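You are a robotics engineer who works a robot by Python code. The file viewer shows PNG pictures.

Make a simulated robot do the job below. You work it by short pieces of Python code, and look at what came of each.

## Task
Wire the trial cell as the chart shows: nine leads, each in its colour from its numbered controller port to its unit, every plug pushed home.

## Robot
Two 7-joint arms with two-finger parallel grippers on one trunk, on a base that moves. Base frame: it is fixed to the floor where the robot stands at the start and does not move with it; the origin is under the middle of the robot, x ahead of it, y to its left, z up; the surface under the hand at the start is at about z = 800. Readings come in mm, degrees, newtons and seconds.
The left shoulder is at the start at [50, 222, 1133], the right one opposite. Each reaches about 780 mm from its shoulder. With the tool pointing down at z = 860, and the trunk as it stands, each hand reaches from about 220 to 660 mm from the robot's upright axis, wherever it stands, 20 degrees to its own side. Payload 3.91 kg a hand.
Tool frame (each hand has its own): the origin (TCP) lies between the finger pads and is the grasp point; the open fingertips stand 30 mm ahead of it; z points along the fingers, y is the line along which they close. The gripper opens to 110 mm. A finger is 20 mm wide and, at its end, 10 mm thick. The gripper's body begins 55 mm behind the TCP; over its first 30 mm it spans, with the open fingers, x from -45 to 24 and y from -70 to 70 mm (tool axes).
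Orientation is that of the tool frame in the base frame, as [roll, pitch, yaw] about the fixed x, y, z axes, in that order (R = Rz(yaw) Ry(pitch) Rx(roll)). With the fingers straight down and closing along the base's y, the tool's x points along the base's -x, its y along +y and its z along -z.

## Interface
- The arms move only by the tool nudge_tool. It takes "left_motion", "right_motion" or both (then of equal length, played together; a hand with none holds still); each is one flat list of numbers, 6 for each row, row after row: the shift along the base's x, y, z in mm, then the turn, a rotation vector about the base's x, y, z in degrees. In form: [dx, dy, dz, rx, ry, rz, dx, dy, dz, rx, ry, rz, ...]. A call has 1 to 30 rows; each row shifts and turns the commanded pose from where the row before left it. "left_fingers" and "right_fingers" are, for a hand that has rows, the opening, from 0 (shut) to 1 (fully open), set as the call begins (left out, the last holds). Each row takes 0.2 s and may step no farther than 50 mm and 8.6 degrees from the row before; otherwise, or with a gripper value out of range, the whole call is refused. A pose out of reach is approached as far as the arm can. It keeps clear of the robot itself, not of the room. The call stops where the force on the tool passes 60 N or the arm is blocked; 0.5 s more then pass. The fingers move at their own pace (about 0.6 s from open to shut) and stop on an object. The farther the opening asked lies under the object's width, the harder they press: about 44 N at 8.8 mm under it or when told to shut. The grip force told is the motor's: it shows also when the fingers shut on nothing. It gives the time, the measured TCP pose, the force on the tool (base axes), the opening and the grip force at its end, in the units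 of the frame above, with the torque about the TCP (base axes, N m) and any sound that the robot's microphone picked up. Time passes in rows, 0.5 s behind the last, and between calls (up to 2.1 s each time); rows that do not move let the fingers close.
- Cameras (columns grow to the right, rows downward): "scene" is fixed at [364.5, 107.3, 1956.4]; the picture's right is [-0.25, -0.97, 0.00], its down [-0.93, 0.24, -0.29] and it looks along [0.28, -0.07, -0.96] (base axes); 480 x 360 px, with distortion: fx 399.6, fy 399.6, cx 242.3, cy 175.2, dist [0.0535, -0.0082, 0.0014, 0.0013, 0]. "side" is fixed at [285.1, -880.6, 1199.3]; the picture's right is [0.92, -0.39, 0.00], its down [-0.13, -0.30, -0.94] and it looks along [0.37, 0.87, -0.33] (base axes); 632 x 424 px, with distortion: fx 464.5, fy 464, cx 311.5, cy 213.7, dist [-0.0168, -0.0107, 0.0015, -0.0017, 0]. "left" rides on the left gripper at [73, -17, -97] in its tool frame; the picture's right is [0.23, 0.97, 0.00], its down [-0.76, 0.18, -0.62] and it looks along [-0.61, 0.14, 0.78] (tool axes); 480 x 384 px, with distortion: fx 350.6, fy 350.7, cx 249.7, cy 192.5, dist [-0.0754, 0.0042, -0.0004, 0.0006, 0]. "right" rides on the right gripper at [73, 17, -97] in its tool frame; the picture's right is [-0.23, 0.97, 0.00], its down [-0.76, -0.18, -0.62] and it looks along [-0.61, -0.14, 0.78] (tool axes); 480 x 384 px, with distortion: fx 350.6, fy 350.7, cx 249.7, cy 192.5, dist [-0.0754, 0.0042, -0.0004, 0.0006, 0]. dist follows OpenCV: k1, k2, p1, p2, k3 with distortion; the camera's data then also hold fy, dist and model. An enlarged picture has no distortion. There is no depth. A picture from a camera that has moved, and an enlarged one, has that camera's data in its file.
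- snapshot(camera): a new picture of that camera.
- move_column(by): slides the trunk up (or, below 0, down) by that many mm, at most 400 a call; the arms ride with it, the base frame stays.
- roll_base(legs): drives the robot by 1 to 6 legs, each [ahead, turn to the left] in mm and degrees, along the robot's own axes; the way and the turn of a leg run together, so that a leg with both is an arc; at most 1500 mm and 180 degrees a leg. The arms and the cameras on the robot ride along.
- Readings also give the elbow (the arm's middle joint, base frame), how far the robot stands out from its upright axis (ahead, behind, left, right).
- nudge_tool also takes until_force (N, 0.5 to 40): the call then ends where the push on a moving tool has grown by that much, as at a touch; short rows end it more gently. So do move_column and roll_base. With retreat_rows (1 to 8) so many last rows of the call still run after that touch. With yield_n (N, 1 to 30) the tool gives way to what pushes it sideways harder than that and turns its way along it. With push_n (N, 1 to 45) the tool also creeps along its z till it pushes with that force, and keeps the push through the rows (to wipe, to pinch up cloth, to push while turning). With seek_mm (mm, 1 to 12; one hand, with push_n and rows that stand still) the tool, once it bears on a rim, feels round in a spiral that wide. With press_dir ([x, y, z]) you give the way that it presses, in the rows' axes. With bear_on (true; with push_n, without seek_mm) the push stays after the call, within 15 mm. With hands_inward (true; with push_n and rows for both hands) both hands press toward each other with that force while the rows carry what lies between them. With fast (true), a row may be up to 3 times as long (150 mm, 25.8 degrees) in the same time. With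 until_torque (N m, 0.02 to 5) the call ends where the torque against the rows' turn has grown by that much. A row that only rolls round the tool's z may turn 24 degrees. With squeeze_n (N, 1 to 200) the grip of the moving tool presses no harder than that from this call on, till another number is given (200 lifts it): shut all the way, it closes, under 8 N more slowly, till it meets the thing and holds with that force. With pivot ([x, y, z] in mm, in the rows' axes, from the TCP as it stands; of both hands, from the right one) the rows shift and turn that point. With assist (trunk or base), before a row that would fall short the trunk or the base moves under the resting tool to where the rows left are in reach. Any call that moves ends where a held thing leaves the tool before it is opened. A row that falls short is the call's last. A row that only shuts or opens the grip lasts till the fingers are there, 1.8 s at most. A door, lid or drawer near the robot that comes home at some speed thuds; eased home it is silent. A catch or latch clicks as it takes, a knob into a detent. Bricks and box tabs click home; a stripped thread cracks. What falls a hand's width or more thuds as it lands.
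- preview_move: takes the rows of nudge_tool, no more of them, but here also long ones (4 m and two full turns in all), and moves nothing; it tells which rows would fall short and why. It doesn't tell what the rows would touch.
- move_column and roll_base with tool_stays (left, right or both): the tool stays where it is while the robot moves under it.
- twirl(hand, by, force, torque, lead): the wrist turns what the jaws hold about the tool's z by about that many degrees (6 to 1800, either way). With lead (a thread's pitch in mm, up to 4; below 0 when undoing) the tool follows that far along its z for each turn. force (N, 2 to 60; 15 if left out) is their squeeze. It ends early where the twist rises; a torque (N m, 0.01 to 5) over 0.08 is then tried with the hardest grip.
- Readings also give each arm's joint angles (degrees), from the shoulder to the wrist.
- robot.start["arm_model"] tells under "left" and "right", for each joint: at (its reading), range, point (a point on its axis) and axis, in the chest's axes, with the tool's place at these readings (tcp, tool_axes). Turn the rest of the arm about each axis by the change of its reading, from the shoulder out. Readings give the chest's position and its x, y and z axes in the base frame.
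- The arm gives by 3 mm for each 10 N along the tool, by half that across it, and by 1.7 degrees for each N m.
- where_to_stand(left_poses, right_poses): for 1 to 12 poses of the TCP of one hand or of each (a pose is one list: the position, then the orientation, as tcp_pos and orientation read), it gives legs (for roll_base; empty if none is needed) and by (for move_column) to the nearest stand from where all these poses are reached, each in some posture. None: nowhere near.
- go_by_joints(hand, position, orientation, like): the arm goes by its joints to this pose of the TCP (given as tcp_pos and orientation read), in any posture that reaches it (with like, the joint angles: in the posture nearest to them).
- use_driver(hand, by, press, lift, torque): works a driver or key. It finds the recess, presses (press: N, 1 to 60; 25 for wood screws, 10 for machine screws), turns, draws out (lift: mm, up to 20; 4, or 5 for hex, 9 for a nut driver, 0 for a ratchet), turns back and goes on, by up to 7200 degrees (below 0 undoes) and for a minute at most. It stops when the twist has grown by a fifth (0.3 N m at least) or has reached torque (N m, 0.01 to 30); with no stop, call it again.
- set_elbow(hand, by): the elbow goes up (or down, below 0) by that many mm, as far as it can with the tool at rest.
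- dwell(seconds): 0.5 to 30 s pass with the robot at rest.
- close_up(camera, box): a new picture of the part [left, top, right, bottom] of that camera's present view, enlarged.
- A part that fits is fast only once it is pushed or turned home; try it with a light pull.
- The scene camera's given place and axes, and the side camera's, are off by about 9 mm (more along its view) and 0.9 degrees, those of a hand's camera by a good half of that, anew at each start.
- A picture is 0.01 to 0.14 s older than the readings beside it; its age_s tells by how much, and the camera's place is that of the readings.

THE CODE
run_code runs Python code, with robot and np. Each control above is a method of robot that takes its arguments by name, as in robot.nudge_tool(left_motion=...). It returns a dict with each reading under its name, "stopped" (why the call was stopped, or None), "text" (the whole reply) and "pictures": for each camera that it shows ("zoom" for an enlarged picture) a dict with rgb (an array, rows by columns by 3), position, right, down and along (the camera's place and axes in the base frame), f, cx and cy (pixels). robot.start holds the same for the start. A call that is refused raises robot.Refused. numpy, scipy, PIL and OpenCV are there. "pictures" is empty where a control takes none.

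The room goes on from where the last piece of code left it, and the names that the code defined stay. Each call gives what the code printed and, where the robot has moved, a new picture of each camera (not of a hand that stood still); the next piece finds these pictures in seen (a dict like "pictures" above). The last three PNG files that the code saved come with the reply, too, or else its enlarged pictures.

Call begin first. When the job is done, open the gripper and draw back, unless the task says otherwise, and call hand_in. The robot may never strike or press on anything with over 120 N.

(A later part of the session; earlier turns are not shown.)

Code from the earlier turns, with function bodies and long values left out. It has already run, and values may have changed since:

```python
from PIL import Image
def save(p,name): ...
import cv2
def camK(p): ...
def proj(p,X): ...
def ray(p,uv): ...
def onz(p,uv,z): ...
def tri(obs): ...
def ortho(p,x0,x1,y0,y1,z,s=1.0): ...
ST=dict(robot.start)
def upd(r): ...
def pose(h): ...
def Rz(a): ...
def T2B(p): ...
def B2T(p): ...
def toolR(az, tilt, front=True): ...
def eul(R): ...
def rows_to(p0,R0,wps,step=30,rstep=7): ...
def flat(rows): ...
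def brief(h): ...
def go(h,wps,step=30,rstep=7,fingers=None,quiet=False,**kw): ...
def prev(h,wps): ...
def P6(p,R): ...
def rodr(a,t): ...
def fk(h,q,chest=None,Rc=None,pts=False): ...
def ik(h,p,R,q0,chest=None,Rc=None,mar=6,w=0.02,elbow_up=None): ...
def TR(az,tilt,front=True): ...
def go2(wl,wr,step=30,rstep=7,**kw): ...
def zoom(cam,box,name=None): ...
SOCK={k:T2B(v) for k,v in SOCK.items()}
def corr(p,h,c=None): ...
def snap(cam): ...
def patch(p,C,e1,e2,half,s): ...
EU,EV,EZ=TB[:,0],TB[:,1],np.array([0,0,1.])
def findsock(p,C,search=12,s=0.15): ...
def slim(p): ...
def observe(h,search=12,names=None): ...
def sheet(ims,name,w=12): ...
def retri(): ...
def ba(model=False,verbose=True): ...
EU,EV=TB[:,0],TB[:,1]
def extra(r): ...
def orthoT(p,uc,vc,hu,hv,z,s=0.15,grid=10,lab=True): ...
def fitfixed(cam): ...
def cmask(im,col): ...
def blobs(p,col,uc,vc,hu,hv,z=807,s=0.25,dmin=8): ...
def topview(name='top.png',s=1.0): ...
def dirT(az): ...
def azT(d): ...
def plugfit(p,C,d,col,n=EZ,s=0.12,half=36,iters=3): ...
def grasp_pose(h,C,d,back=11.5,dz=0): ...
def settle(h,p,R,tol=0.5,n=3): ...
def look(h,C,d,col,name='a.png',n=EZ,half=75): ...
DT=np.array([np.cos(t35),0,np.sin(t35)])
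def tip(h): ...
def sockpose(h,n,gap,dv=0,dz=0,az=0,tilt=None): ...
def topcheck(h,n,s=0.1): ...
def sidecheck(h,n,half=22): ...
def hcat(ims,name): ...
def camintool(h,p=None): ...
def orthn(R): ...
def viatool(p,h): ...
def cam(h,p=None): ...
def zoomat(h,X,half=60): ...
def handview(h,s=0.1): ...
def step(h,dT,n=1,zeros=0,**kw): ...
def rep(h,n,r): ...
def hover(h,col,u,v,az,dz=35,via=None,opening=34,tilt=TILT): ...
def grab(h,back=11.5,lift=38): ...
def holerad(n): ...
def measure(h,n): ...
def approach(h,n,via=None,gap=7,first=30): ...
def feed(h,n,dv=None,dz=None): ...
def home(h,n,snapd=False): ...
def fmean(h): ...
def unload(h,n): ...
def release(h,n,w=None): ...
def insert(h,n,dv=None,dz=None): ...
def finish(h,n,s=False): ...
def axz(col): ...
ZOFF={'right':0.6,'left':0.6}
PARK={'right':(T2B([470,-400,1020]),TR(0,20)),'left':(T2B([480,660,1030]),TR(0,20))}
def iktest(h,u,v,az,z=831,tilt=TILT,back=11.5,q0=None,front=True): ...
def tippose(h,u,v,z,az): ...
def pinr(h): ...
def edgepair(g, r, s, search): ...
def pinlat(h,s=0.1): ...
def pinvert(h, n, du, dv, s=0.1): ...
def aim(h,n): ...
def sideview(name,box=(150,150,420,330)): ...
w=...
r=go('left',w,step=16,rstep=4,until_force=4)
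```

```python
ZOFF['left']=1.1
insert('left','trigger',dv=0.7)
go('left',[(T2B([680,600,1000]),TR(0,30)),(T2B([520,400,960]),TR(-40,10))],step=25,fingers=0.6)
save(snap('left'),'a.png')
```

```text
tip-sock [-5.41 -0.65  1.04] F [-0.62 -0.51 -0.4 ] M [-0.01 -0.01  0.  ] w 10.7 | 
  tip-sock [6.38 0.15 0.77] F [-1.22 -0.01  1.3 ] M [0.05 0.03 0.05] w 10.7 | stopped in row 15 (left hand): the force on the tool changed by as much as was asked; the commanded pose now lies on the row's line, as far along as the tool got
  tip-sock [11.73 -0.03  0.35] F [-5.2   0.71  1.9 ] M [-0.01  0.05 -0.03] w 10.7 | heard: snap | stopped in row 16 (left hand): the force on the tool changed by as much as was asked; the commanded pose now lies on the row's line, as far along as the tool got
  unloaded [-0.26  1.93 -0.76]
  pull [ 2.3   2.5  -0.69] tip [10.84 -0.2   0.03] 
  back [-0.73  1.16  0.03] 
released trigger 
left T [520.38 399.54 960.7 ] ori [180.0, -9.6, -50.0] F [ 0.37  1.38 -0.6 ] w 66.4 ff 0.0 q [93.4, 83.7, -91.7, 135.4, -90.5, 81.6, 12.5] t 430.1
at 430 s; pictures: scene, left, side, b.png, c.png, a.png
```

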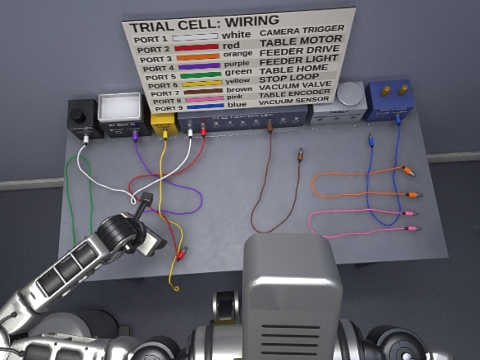

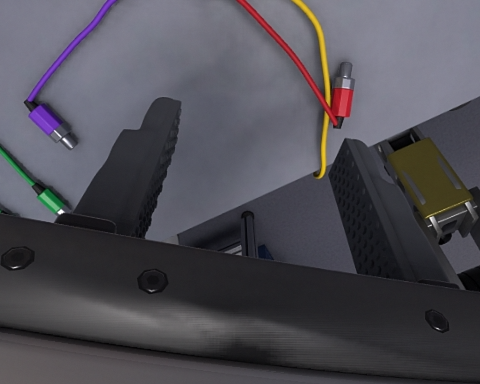

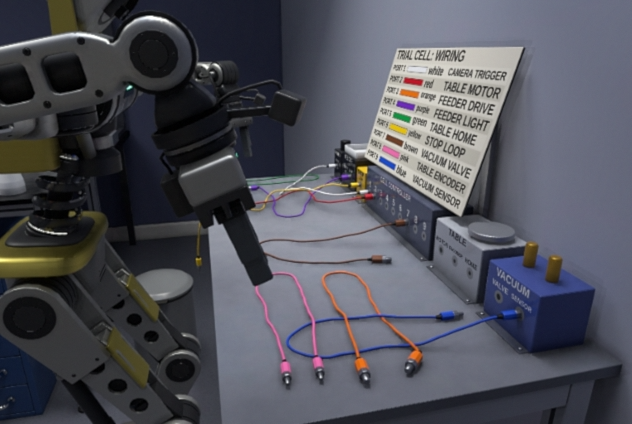

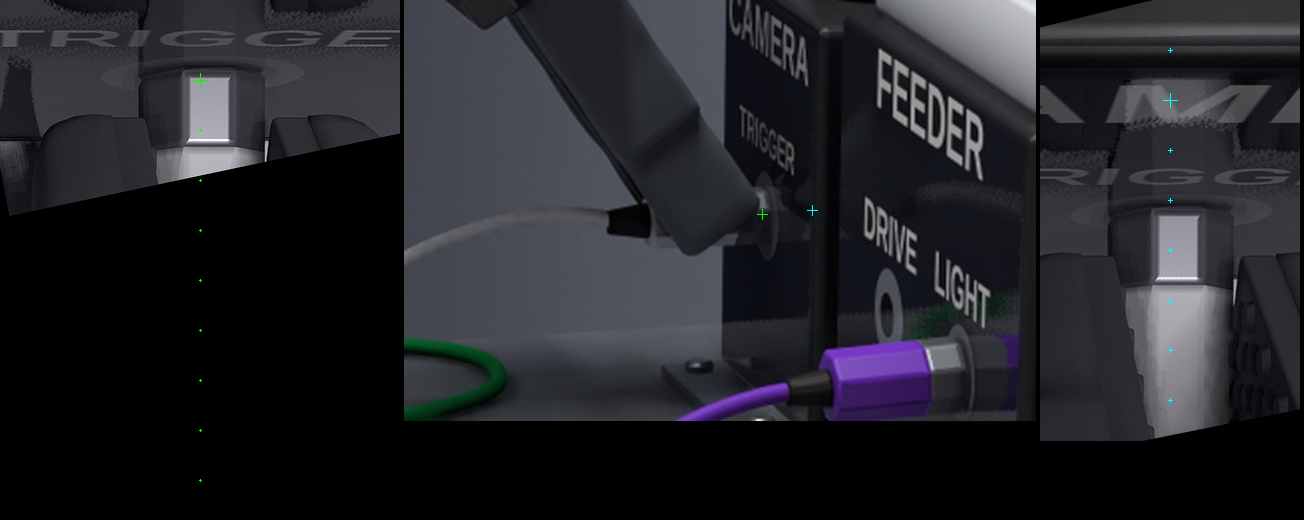

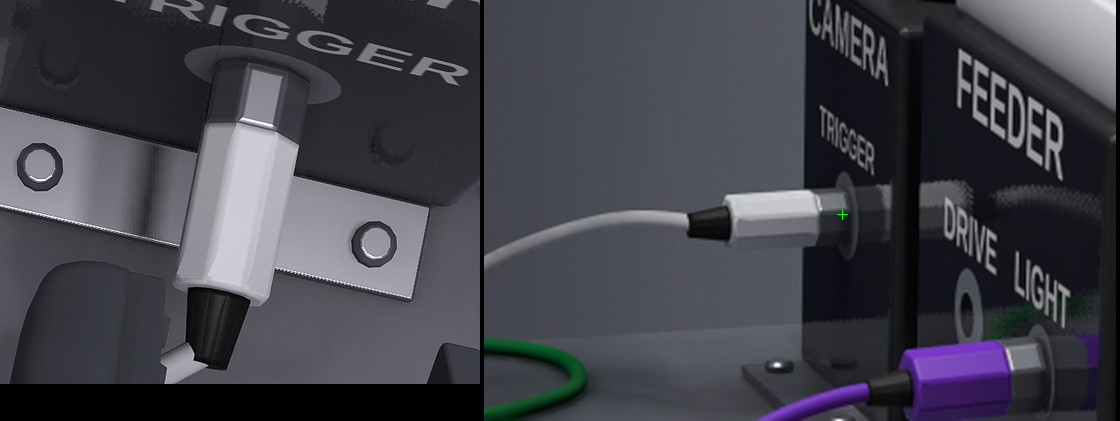

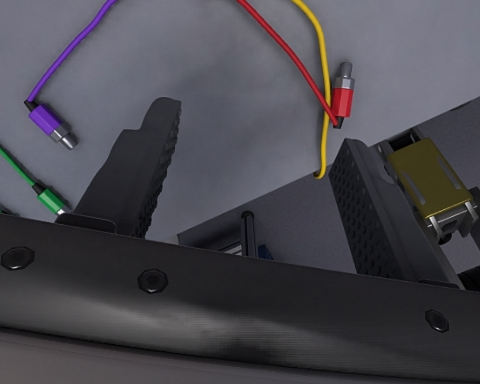

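```python
go('left',[(T2B([505,335,900]),TR(-40,12))],step=20)
z=zoomat('left',T2B([495,350,805]),110)
Image.fromarray(orthoT(z,500,350,60,55,805,0.16,grid=10)).save('a.png')
```

```text
left T [504.58 334.53 899.9 ] ori [-179.8, -12.2, -49.9] F [-0.05  0.3  -1.2 ] w 66.4 ff 0.1 q [83.6, 73.3, -96.3, 141.7, -107.5, 73.3, 31.1] t 431.7
at 432 s; pictures: scene, left, side, a.png
```

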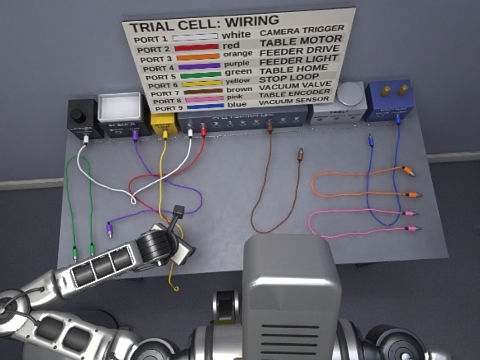

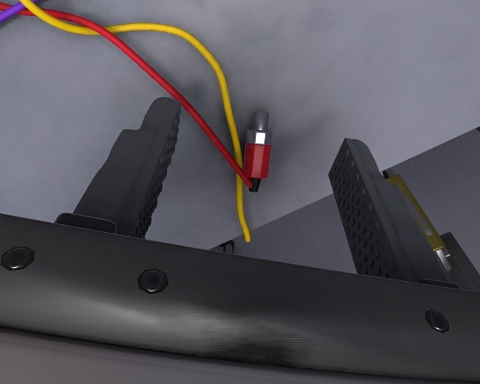

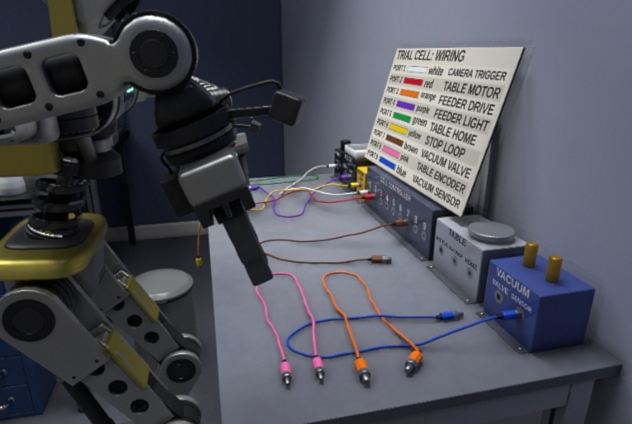

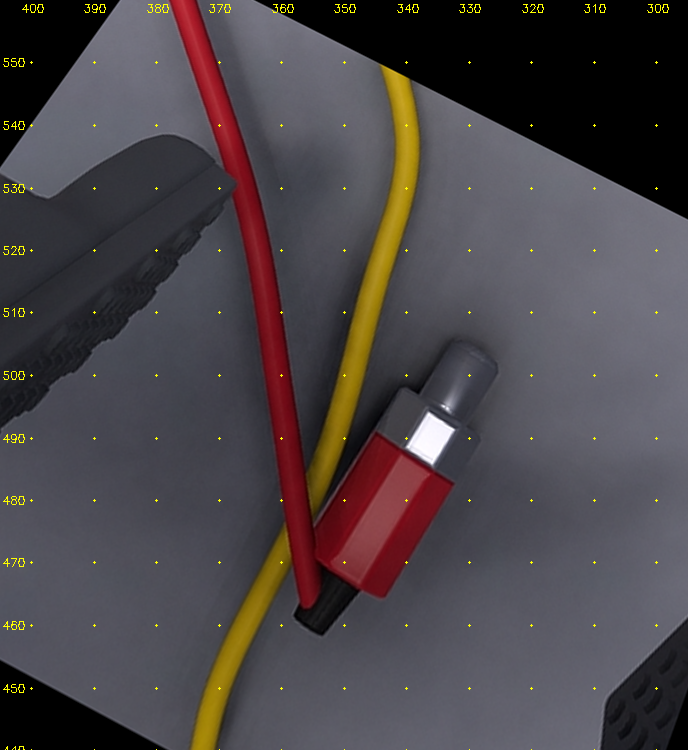

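```python
def cablefit(h,col,u,v,az,z=803,name='a.png',half=13):
    p=zoomat(h,T2B([u,v,z]),100); d=dirT(az); l=np.cross(EZ,d); s=0.15
    im,a=patch(p,T2B([u,v,z]),-l,-d,35,s); m=cmask(im,col); A,B=np.meshgrid(a,a)
    m&=(np.abs(A)<half)&(np.abs(B)<10)
    if m.sum()<200: print('cable not found'); Image.fromarray(im).save(name); return None
    k=np.polyfit(B[m],A[m],1); C=T2B([u,v,z])-l*k[1]; d2=d+l*k[0]; d2/=np.linalg.norm(d2)
    c=len(a)//2; cv2.line(im,(int(c+(k[1]-10*k[0])/s),int(c-10/s)),(int(c+(k[1]+10*k[0])/s),int(c+10/s)),(0,255,255),1)
    Image.fromarray(im).save(name); print('cable',B2T(C),'az %.1f'%azT(d2)); return C,d2
R=TR(16,0); p=T2B([538,369,862])
prev('left',[(p+[0,0,40],R),(p-[0,0,31],R)])
go('left',[(p+[0,0,40],R),(p,R)],step=15,fingers=22/110); settle('left',p,R,n=1)
cf=cablefit('left','red',538,369,16,z=805)
```

```text
every row is in reach
left T [537.16 368.17 861.3 ] ori [179.9, 0.0, 6.1] F [-0.16 -0.23  0.3 ] w 21.5 ff 0.1 q [78.2, 66.7, -95.4, 125.7, -103.4, 79.5, 77.2] t 434.5
cable [539.13 365.06 805.  ] az 19.4
at 435 s; pictures: scene, left, side, a.png
```

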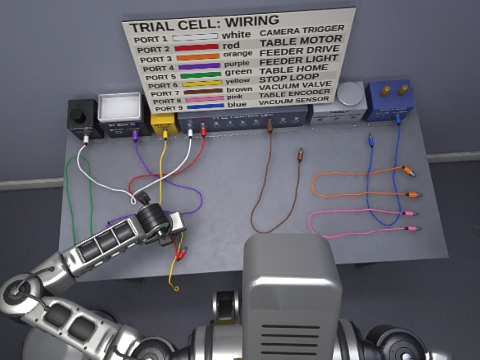

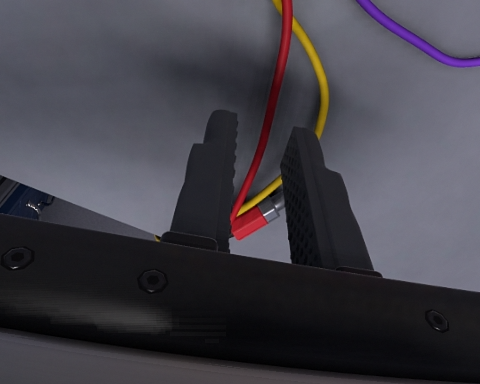

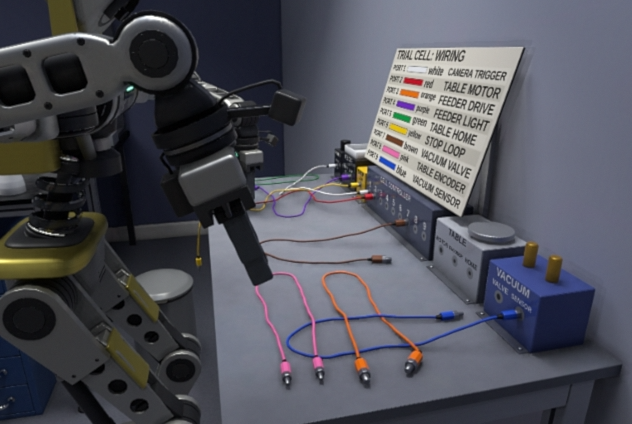

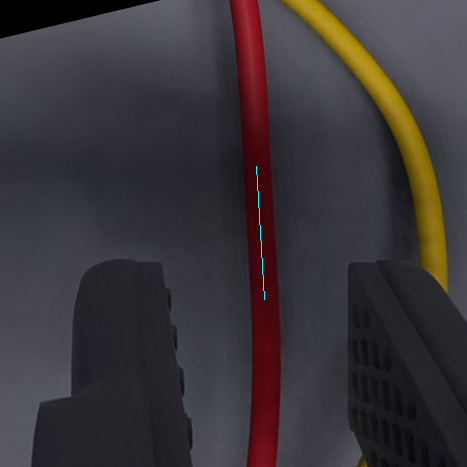

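```python
C,d=cf; R=TR(azT(d),0); p=C.copy(); p[2]=831.5
go('left',[(p+[0,0,14],R)],step=8,fingers=17/110,quiet=True)
go('left',[(p,R)],step=3,until_force=5)
r=upd(robot.nudge_tool(left_motion=[0]*36,left_fingers=0,squeeze_n=15)); brief('left')
save(zoomat('left',C,100),'a.png')
go('left',[(T2B([548,345,895]),TR(30,0))],step=6,rstep=3,until_force=3)
sideview('b.png',(190,150,340,250))
```

```text
left T [539.72 366.89 831.6 ] ori [179.9, -0.1, 9.8] F [ 0.02 -0.1   0.4 ] w 16.8 ff 0.0 q [74.4, 64.8, -96.8, 123.3, -107.5, 76.3, 81.4] t 437.5
left T [539.72 366.89 831.5 ] ori [179.9, -0.2, 9.8] F [ 0.07 -0.39 -0.6 ] w 3.6 ff 15.1 q [74.4, 64.8, -96.8, 123.3, -107.6, 76.3, 81.4] t 439.4
left T [547.98 344.68 897.4 ] ori [179.9, 0.0, 19.9] F [-0.92 -0.57  0.1 ] w 3.6 ff 15.9 q [80.7, 62.0, -90.2, 125.6, -98.5, 85.7, 94.4] t 442.6
at 443 s; pictures: scene, left, side, a.png, b.png
```

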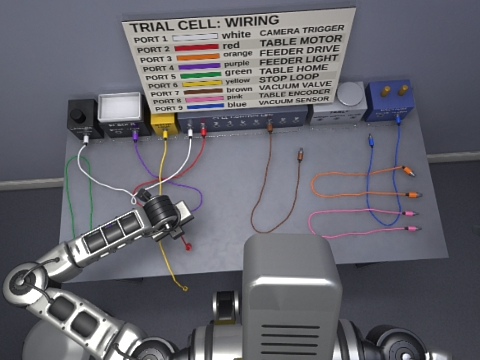

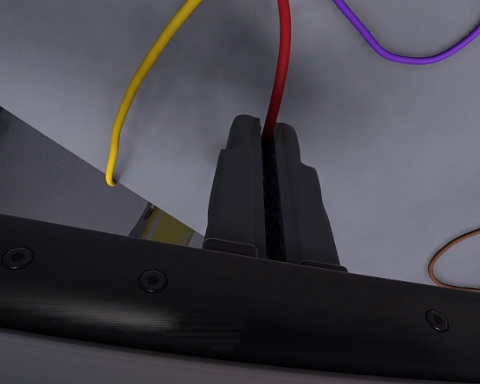

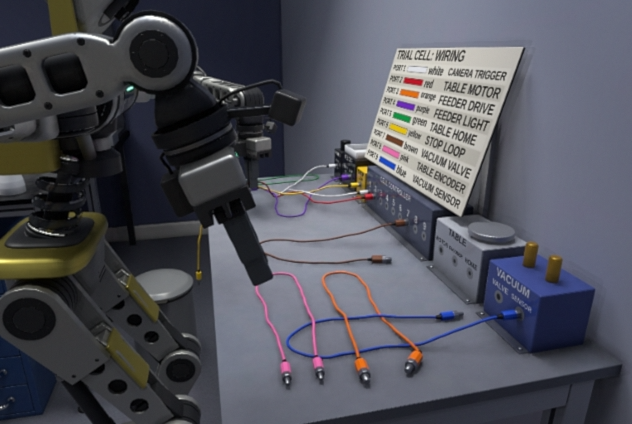

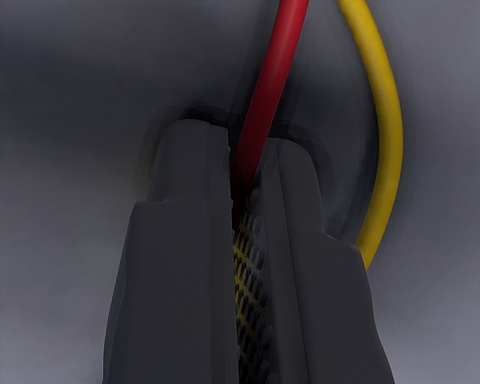

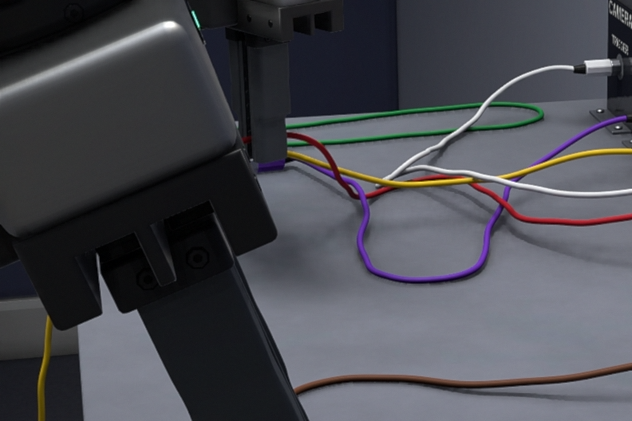

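```python
PARK['right']=(T2B([300,-480,1020]),TR(-30,0))
prev('right',[PARK['right']])
go('right',[PARK['right']],step=20)
go('left',[(T2B([555,290,900]),TR(55,0)),(T2B([545,250,897]),TR(80,0))],step=8,rstep=4,until_force=3)
sideview('b.png',(170,130,350,250)); topview('a.png');
```

```text
every row is in reach
right T [ 299.96 -479.38 1020.7 ] ori [-180.0, -0.2, -40.0] F [-0.46  0.32 -0.5 ] w 23.3 ff 0.0 q [83.8, 132.2, -74.1, 104.6, -83.1, 99.7, 3.1] t 447.5
left T [545.18 248.96 896.3 ] ori [-180.0, -0.1, 70.3] F [-0.53  0.11 -0.2 ] w 3.6 ff 15.8 q [80.6, 43.3, -89.5, 123.0, -99.0, 88.8, 160.5] t 451.9
at 452 s; pictures: scene, right, left, side, b.png, a.png
```

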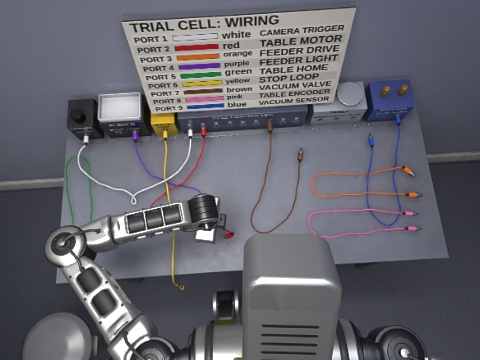

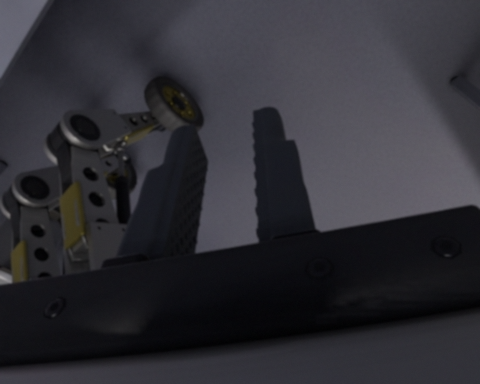

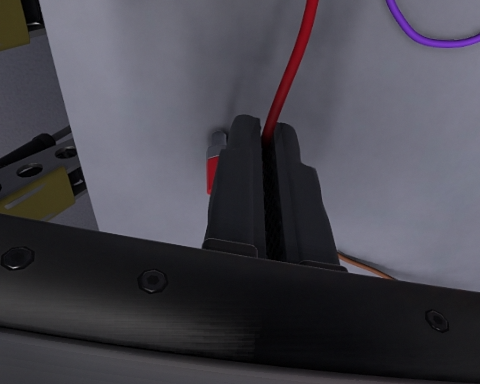

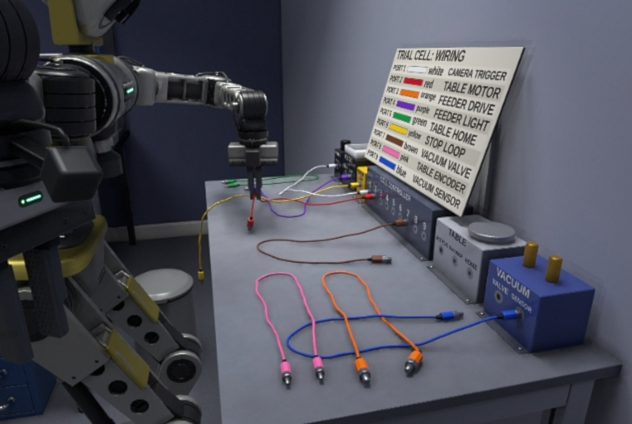

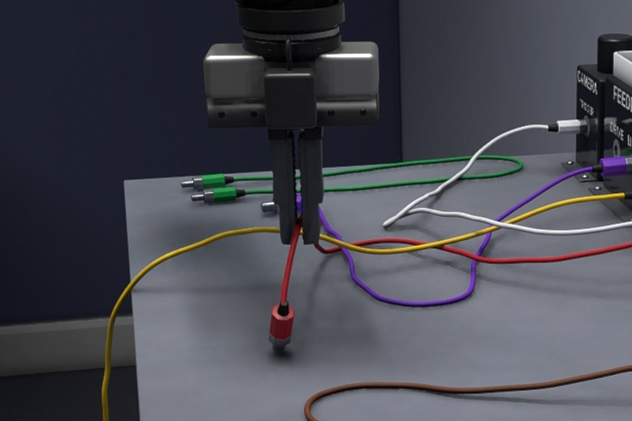

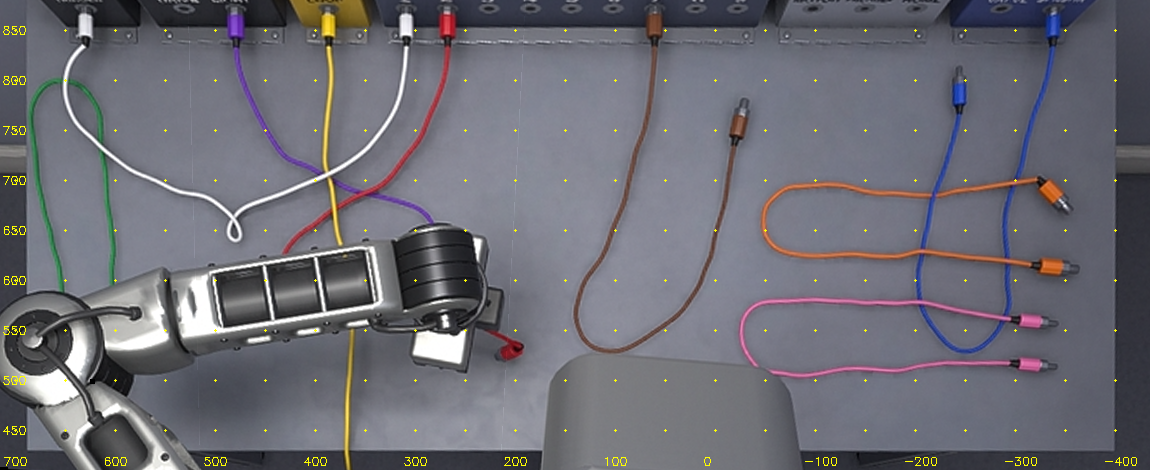

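```python
for a in [(520,170,-90),(520,170,-60),(520,170,-120),(520,170,180),(520,170,150),(520,170,0),(520,100,-90),(520,250,90)]: iktest('right',*a)
X,e=tri([(cam('scene'),(226,237)),(cam('side'),(250,229))]); print(B2T(X),e)
for az in (-90,-60,-120):
    p,R=grasp_pose('right',T2B([520,170,807]),dirT(az))
    prev('right',[(T2B([550,-250,1000]),TR(-30,20)),(p+[0,0,80],R),(p,R)])
```

```text
right (520, 170, -90)
right (520, 170, -60) [  77.  -17. -108.   86. -111.  109.  165.]
right (520, 170, -120) [  75.  -17. -103.   61.  -87.  109. -159.]
right (520, 170, 180) [  76.    1.  -99.   70.  -68.   90. -113.] [  71.    1.  -91.   70.  -75.   95. -111.] [  83.   -1. -111.   70.  124.  -82.   63.]
right (520, 170, 150) [ 76.  13. -99.  85. -67.  71. -87.] [ 69.  14. -90.  85. -75.  78. -84.] [ 65.  14. -84.  85. 100. -82.  97.]
right (520, 170, 0) [  57.    4.  -98.  116. -158.  107.  105.] [  89.   -8. -120.  116. -133.   87.  134.]
right (520, 100, -90)
right (520, 250, 90) [  49.   13.  -77.  105. -124.   66.   -8.] [  70.   14.  -98.  105. -115.   48.    4.]
[524.54 214.8  800.97] [0.79, 0.79]
right hand would fall short: row 2, 3 (row 2: the arm would meet the other arm; short by 96.0 mm and 13.0 degrees; the last pose is in reach with the trunk moved by -300.0 mm; with assist the robot looks for a place from which the rows are in reach)
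right hand would fall short: row 3 (row 3: the arm would meet the other arm; short by 69.0 mm and 0.0 degrees; the last pose is in reach with the trunk moved by 100.0 mm; with assist the robot looks for a place from which the rows are in reach)
right hand would fall short: row 2, 3 (row 2: the arm would meet the other arm; short by 103.0 mm and 22.0 degrees; no clear posture reaches the last pose from here; it does with the base 100.0 mm ahead and 0.0 to the left and the trunk moved by -150.0; with assist the robot looks for a place from which the rows are in reach)
at 452 s; pictures: scene, side
```

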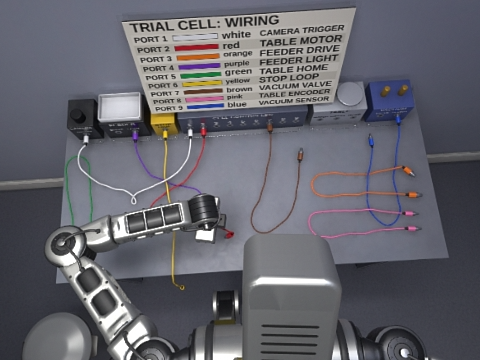

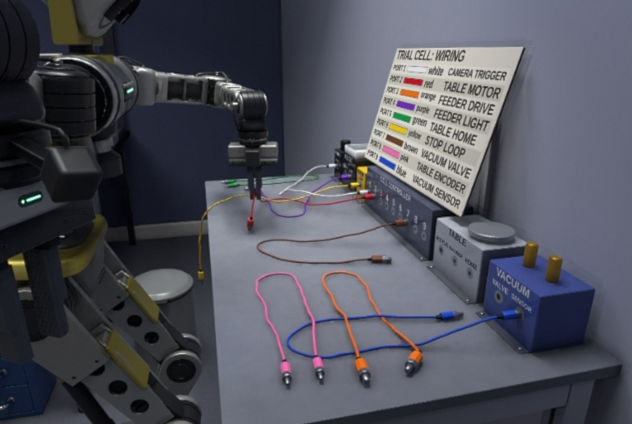

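```python
R=TR(76,0)
go('left',[(T2B([540,250,915]),R),(T2B([515,240,915]),R),(T2B([515,240,900]),R),(T2B([535,240,885]),R),(T2B([555,244,860]),R),(T2B([560,246,836]),R)],step=5,rstep=3,until_force=4)
r=upd(robot.nudge_tool(left_motion=[0]*18,left_fingers=18/110,squeeze_n=200))
go('left',[(pose('left')[0]+[0,0,60],None),(T2B([520,400,960]),TR(0,0)),(T2B([480,620,1000]),TR(-20,0))],step=20)
sideview('b.png',(170,130,350,290)); topview('a.png');
```

```text
left T [559.57 246.21 835.5 ] ori [179.9, 0.0, 66.1] F [-0.17 -0.74 -0.1 ] w 3.6 ff 15.9 q [74.4, 40.9, -94.3, 116.1, -107.2, 82.4, 153.5] t 459.5
left T [ 481.2   619.99 1001.  ] ori [-179.6, 0.0, -30.2] F [0.59 0.1  0.3 ] w 18.2 ff 0.2 q [87.4, 104.4, -76.6, 111.0, -85.8, 99.8, -12.6] t 466.3
at 466 s; pictures: scene, left, side, b.png, a.png
```

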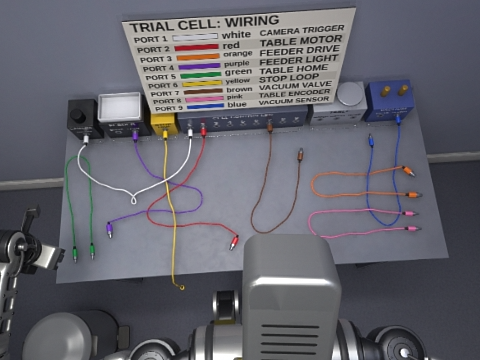

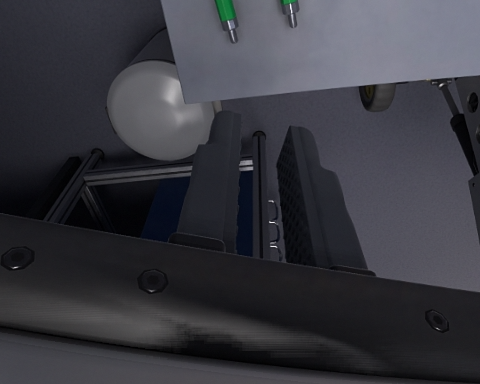

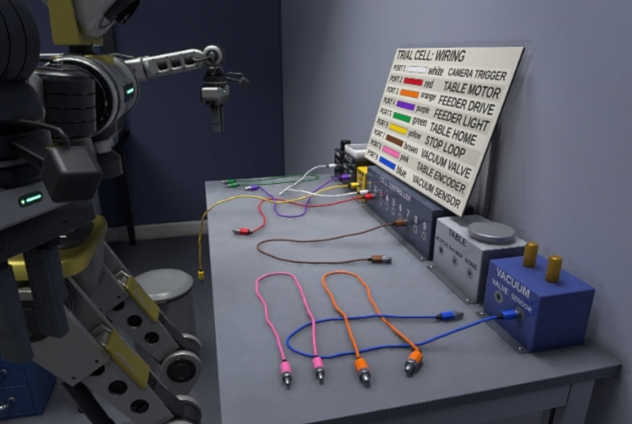

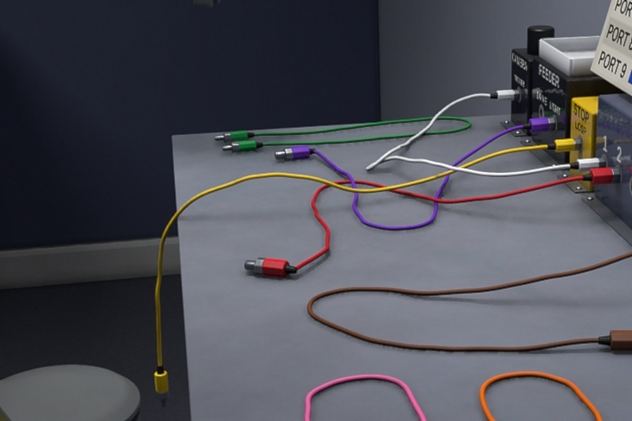

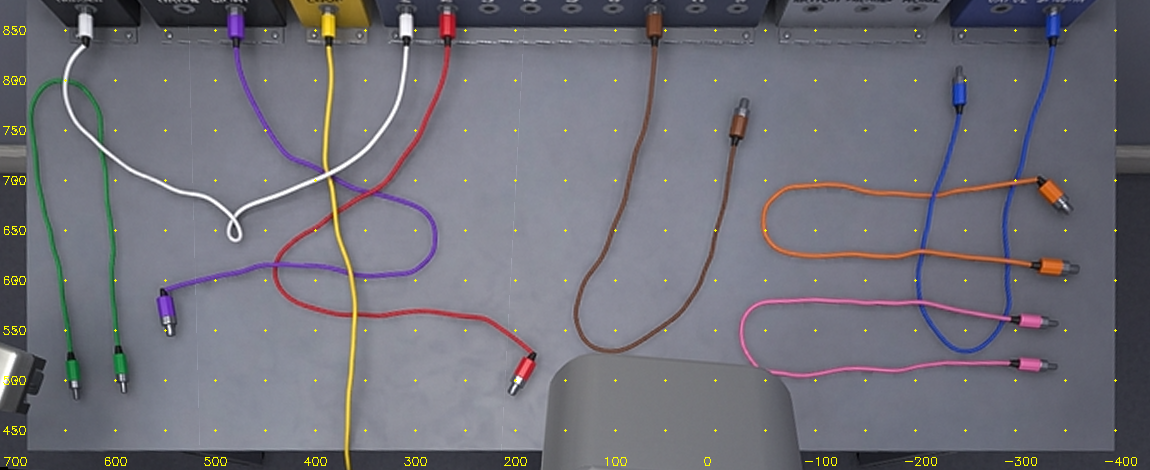

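```python
R=TR(0,0); p=T2B([452,362,875])
prev('left',[(p+[0,0,60],R),(p-[0,0,43],R),(T2B([460,362,950]),R),(T2B([490,362,1040]),R),(T2B([540,350,1100]),R)])
go('left',[(p+[0,0,60],R),(p,R)],step=15,fingers=30/110); settle('left',p,R,n=1)
cf=cablefit('left','yellow',452,362,0,z=812,half=25)
```

```text
left hand would fall short: row 1, 2, 3 (row 1: joint 4 at its end (1 is at the shoulder); short by 49.0 mm and 3.0 degrees; another posture of the arm reaches the last pose; with assist the robot looks for a place from which the rows are in reach)
stopped: None | left hand out of reach, approached as far as the arm can: row 16 (row 16: joint 4 at its end (1 is at the shoulder); short by 16.0 mm and 1.0 degrees)
left T [457.51 406.07 945.8 ] ori [179.9, 0.5, -13.2] F [-0.08 -0.12  0.1 ] w 30.3 ff 0.1 q [78.7, 86.7, -77.8, 143.9, -89.2, 91.2, 54.5] t 469.8
cable [452.   362.12 812.  ] az -13.7
at 471 s; pictures: scene, left, side, a.png
```

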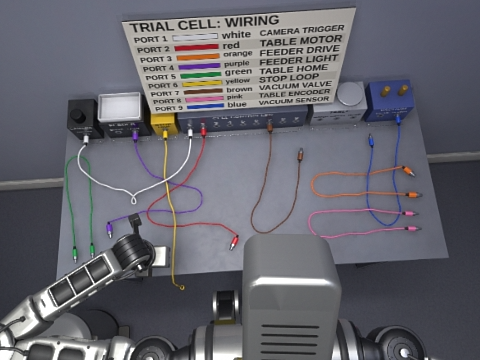

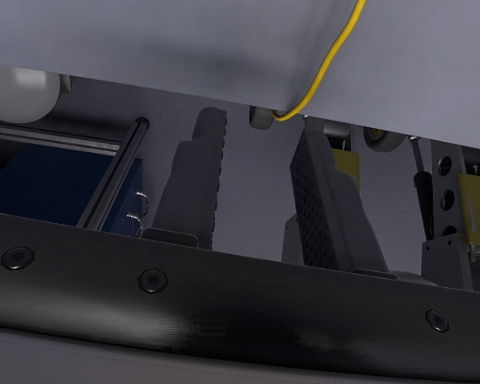

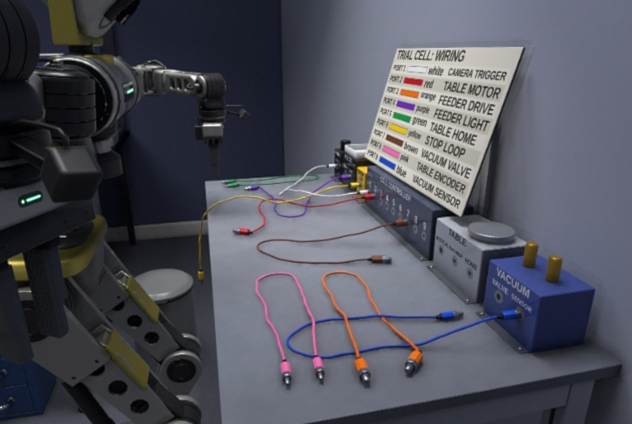

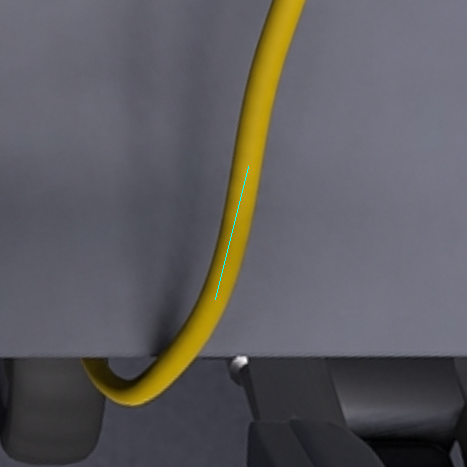

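```python
R=TR(0,-14); fo=R[:,2]*27   # pad point near the fingertips
def padpose(u,v,z,az,t): R=TR(az,t); return T2B([u,v,z])-R[:,2]*24,R
w0=[padpose(470,390,915,0,-14),padpose(455,363,850,0,-14)]
w1=[padpose(455,363,810,0,-14),padpose(462,363,920,0,-12),padpose(490,360,1000,0,-4),padpose(540,350,1065,0,5),padpose(660,220,1075,20,10)]
r=prev('left',w0+w1)
if 'every row' in r['text']:
    go('left',w0,step=12); settle('left',*w0[-1],n=1)
    cf=cablefit('left','yellow',455,362,0,z=813,half=25)
    sideview('b.png',(170,130,290,210))
```

```text
every row is in reach
left T [461.51 362.41 871.5 ] ori [179.8, 14.0, -9.9] F [0.41 0.58 0.3 ] w 30.3 ff 0.0 q [70.4, 69.3, -87.2, 132.8, -92.9, 89.1, 64.1] t 472.7
cable [455.   361.36 813.  ] az -10.1
at 473 s; pictures: scene, left, side, a.png, b.png
```

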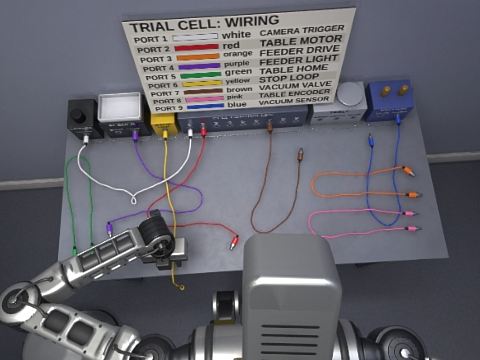

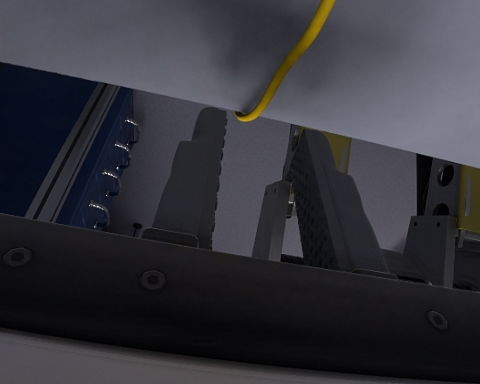

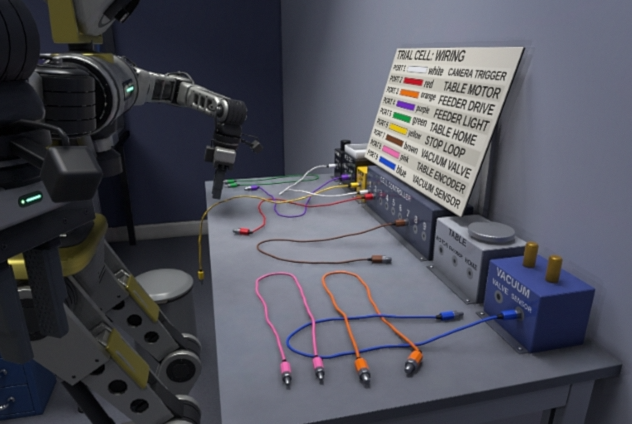

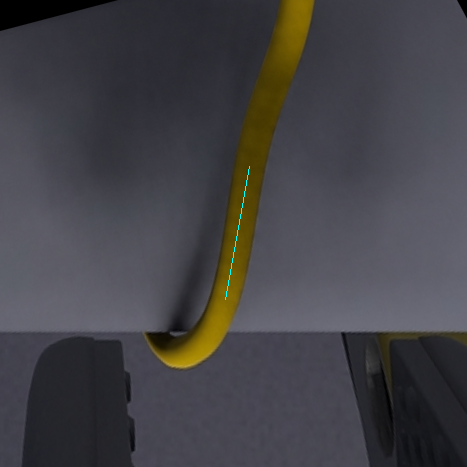

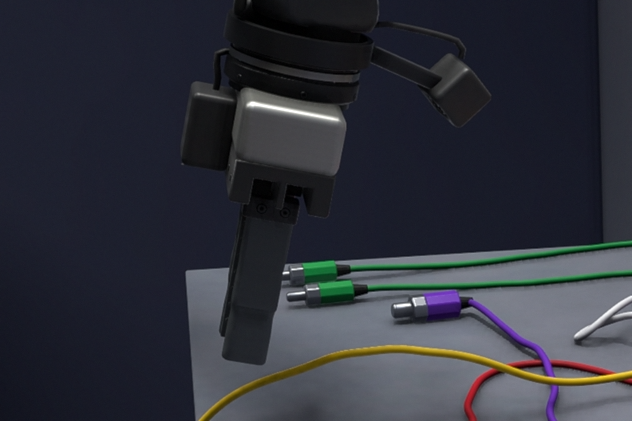

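```python
go('left',[padpose(455,362,810.5,-2,-14)],step=4,until_force=5)
r=upd(robot.nudge_tool(left_motion=[0]*36,left_fingers=0,squeeze_n=15)); brief('left')
if 2<ST['left_gripper_width']<5:
    go('left',[padpose(462,363,920,0,-12),padpose(484,360,985,0,-6)],step=8,rstep=3,until_force=3)
sideview('b.png',(160,60,400,260))
```

```text
left T [461.33 361.16 833.9 ] ori [179.8, 14.1, -11.9] F [1.25 0.42 0.4 ] w 30.3 ff 0.1 q [69.6, 67.6, -93.7, 130.5, -98.0, 84.3, 62.1] t 475.8
left T [461.34 361.67 833.9 ] ori [179.7, 14.0, -12.4] F [ 0.38  0.17 -0.2 ] w 3.1 ff 17.0 q [69.6, 67.6, -93.7, 130.5, -98.0, 84.4, 61.7] t 478.8
left T [ 484.95  359.62 1009.4 ] ori [-179.7, 6.2, -9.8] F [ 1.56 -0.23 -0.6 ] w 3.1 ff 16.8 q [90.2, 68.4, -75.2, 134.1, -73.6, 103.3, 68.8] t 486.5
at 487 s; pictures: scene, left, side, b.png
```

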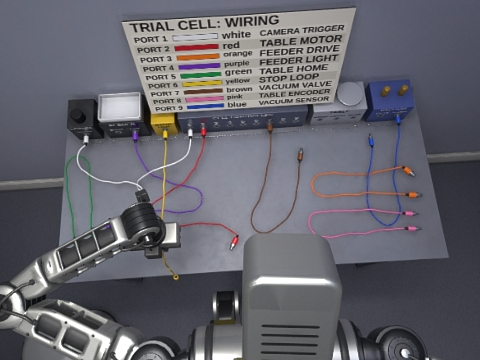

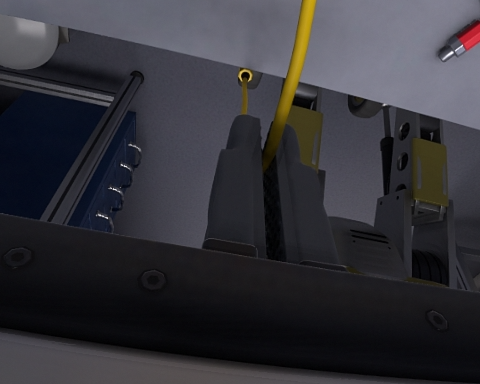

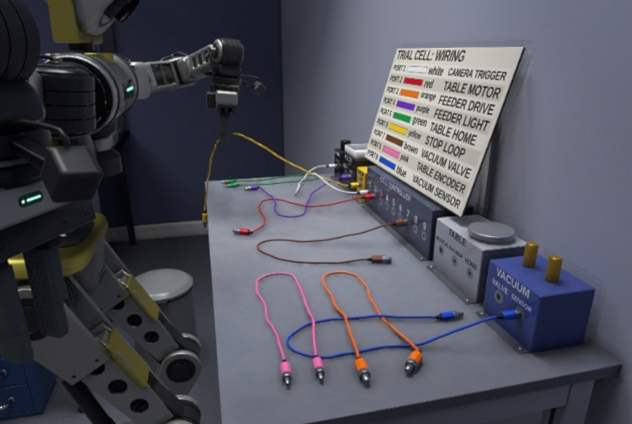

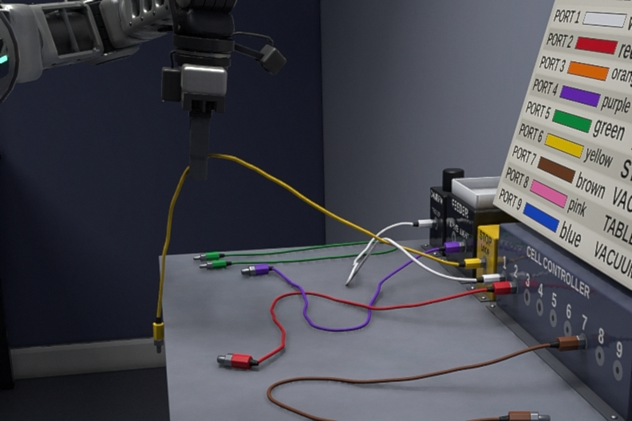

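```python
r=go('left',[padpose(505,360,1030,0,-6),padpose(535,356,1070,0,-4)],step=4,rstep=3,until_force=3)
sideview('b.png',(160,60,400,260))
```

```text
left T [ 537.71  355.17 1092.5 ] ori [179.4, 4.1, -9.8] F [ 2.32  0.1  -1.8 ] w 3.1 ff 15.9 q [107.2, 59.7, -78.8, 117.3, -65.3, 110.0, 64.1] t 492.3
at 492 s; pictures: scene, left, side, b.png
```

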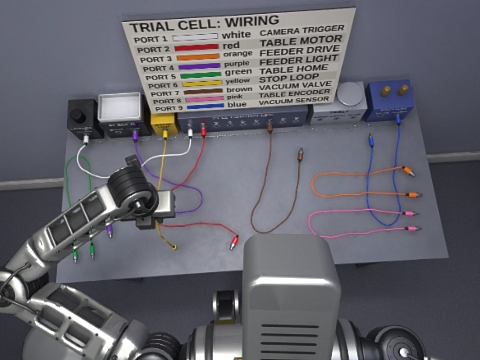

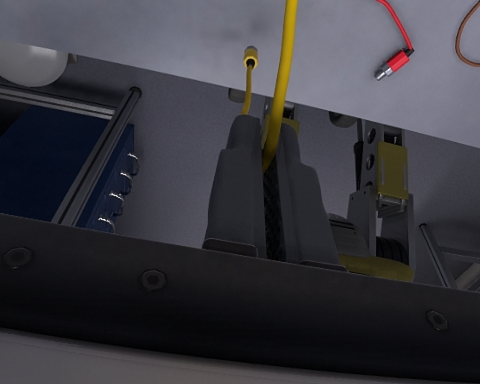

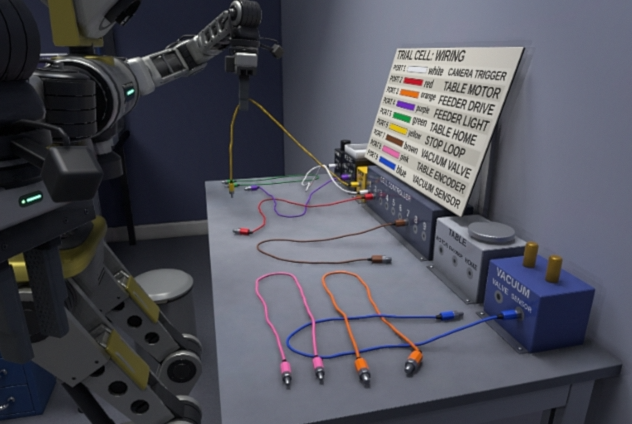

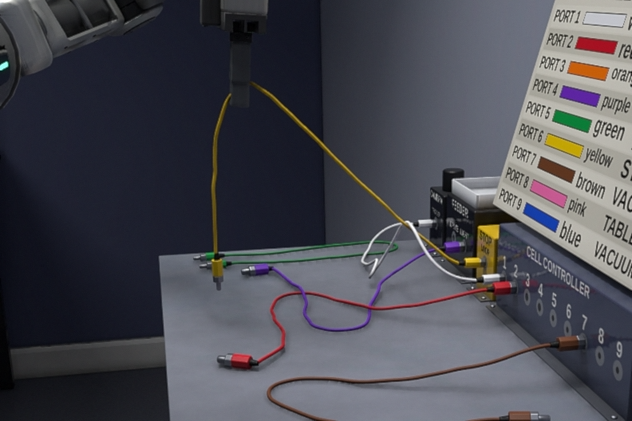

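```python
w=[padpose(600,330,1075,15,0),padpose(680,240,1078,45,0),padpose(735,170,1075,60,0)]
r=prev('left',w+[padpose(690,195,1000,70,0),padpose(590,270,815,70,0)])
r=go('left',w,step=8,rstep=3,until_force=3)
sideview('b.png',(220,60,460,260))
```

```text
every row is in reach
left T [ 734.06  170.02 1099.5 ] ori [-179.5, -0.1, 49.9] F [-0.1  -0.02  0.2 ] w 3.1 ff 17.2 q [108.6, 8.3, -92.0, 53.8, -75.4, 101.9, 107.2] t 506.9
at 507 s; pictures: scene, left, side, b.png
```

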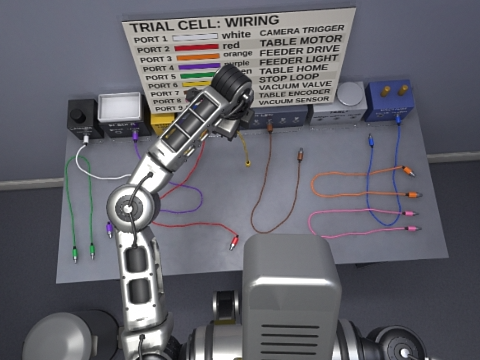

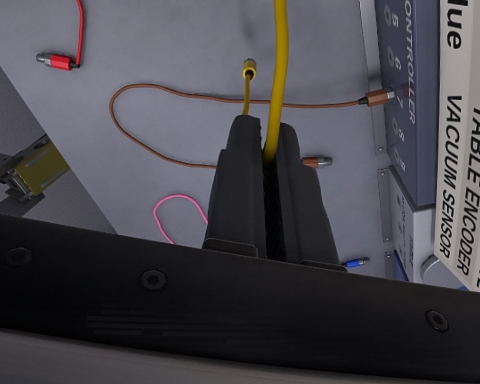

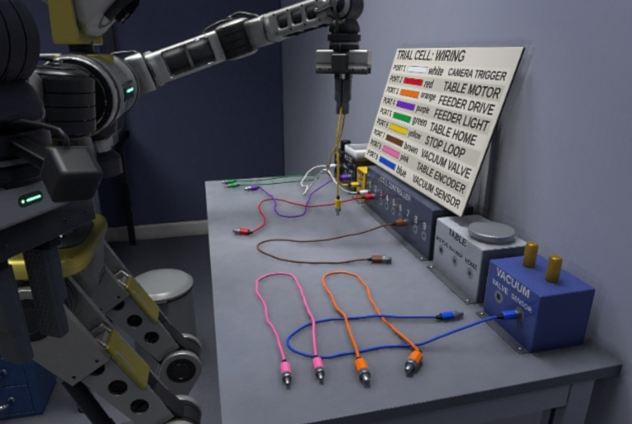

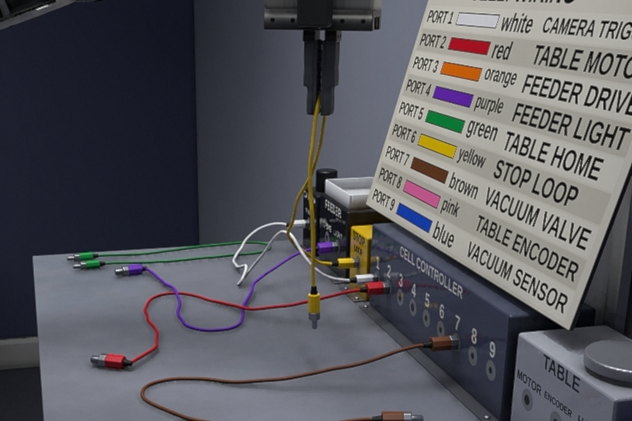

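```python
X,e=tri([(cam('left'),(250,78)),(cam('side'),(339,214))]); print(B2T(X),e)
h0=B2T(X)[2]-800; zt=1075-h0
w=[padpose(735,170,zt-2,60,0),padpose(705,185,zt-12,60,0),padpose(675,205,zt-45,65,0),padpose(635,240,zt-120,70,0),padpose(600,275,880,75,0),padpose(592,285,815,78,0)]
r=go('left',w,step=7,rstep=3,until_force=3)
sideview('b.png',(200,100,440,300))
```

```text
[713.94 123.   854.26] [1.72, 1.72]
left T [593.2  287.13 838.5 ] ori [179.9, -0.1, 68.1] F [ 0.56 -0.31 -0.4 ] w 3.1 ff 16.7 q [88.4, 44.2, -108.9, 111.1, -98.7, 71.7, 147.3] t 524.0
at 524 s; pictures: scene, left, side, b.png
```

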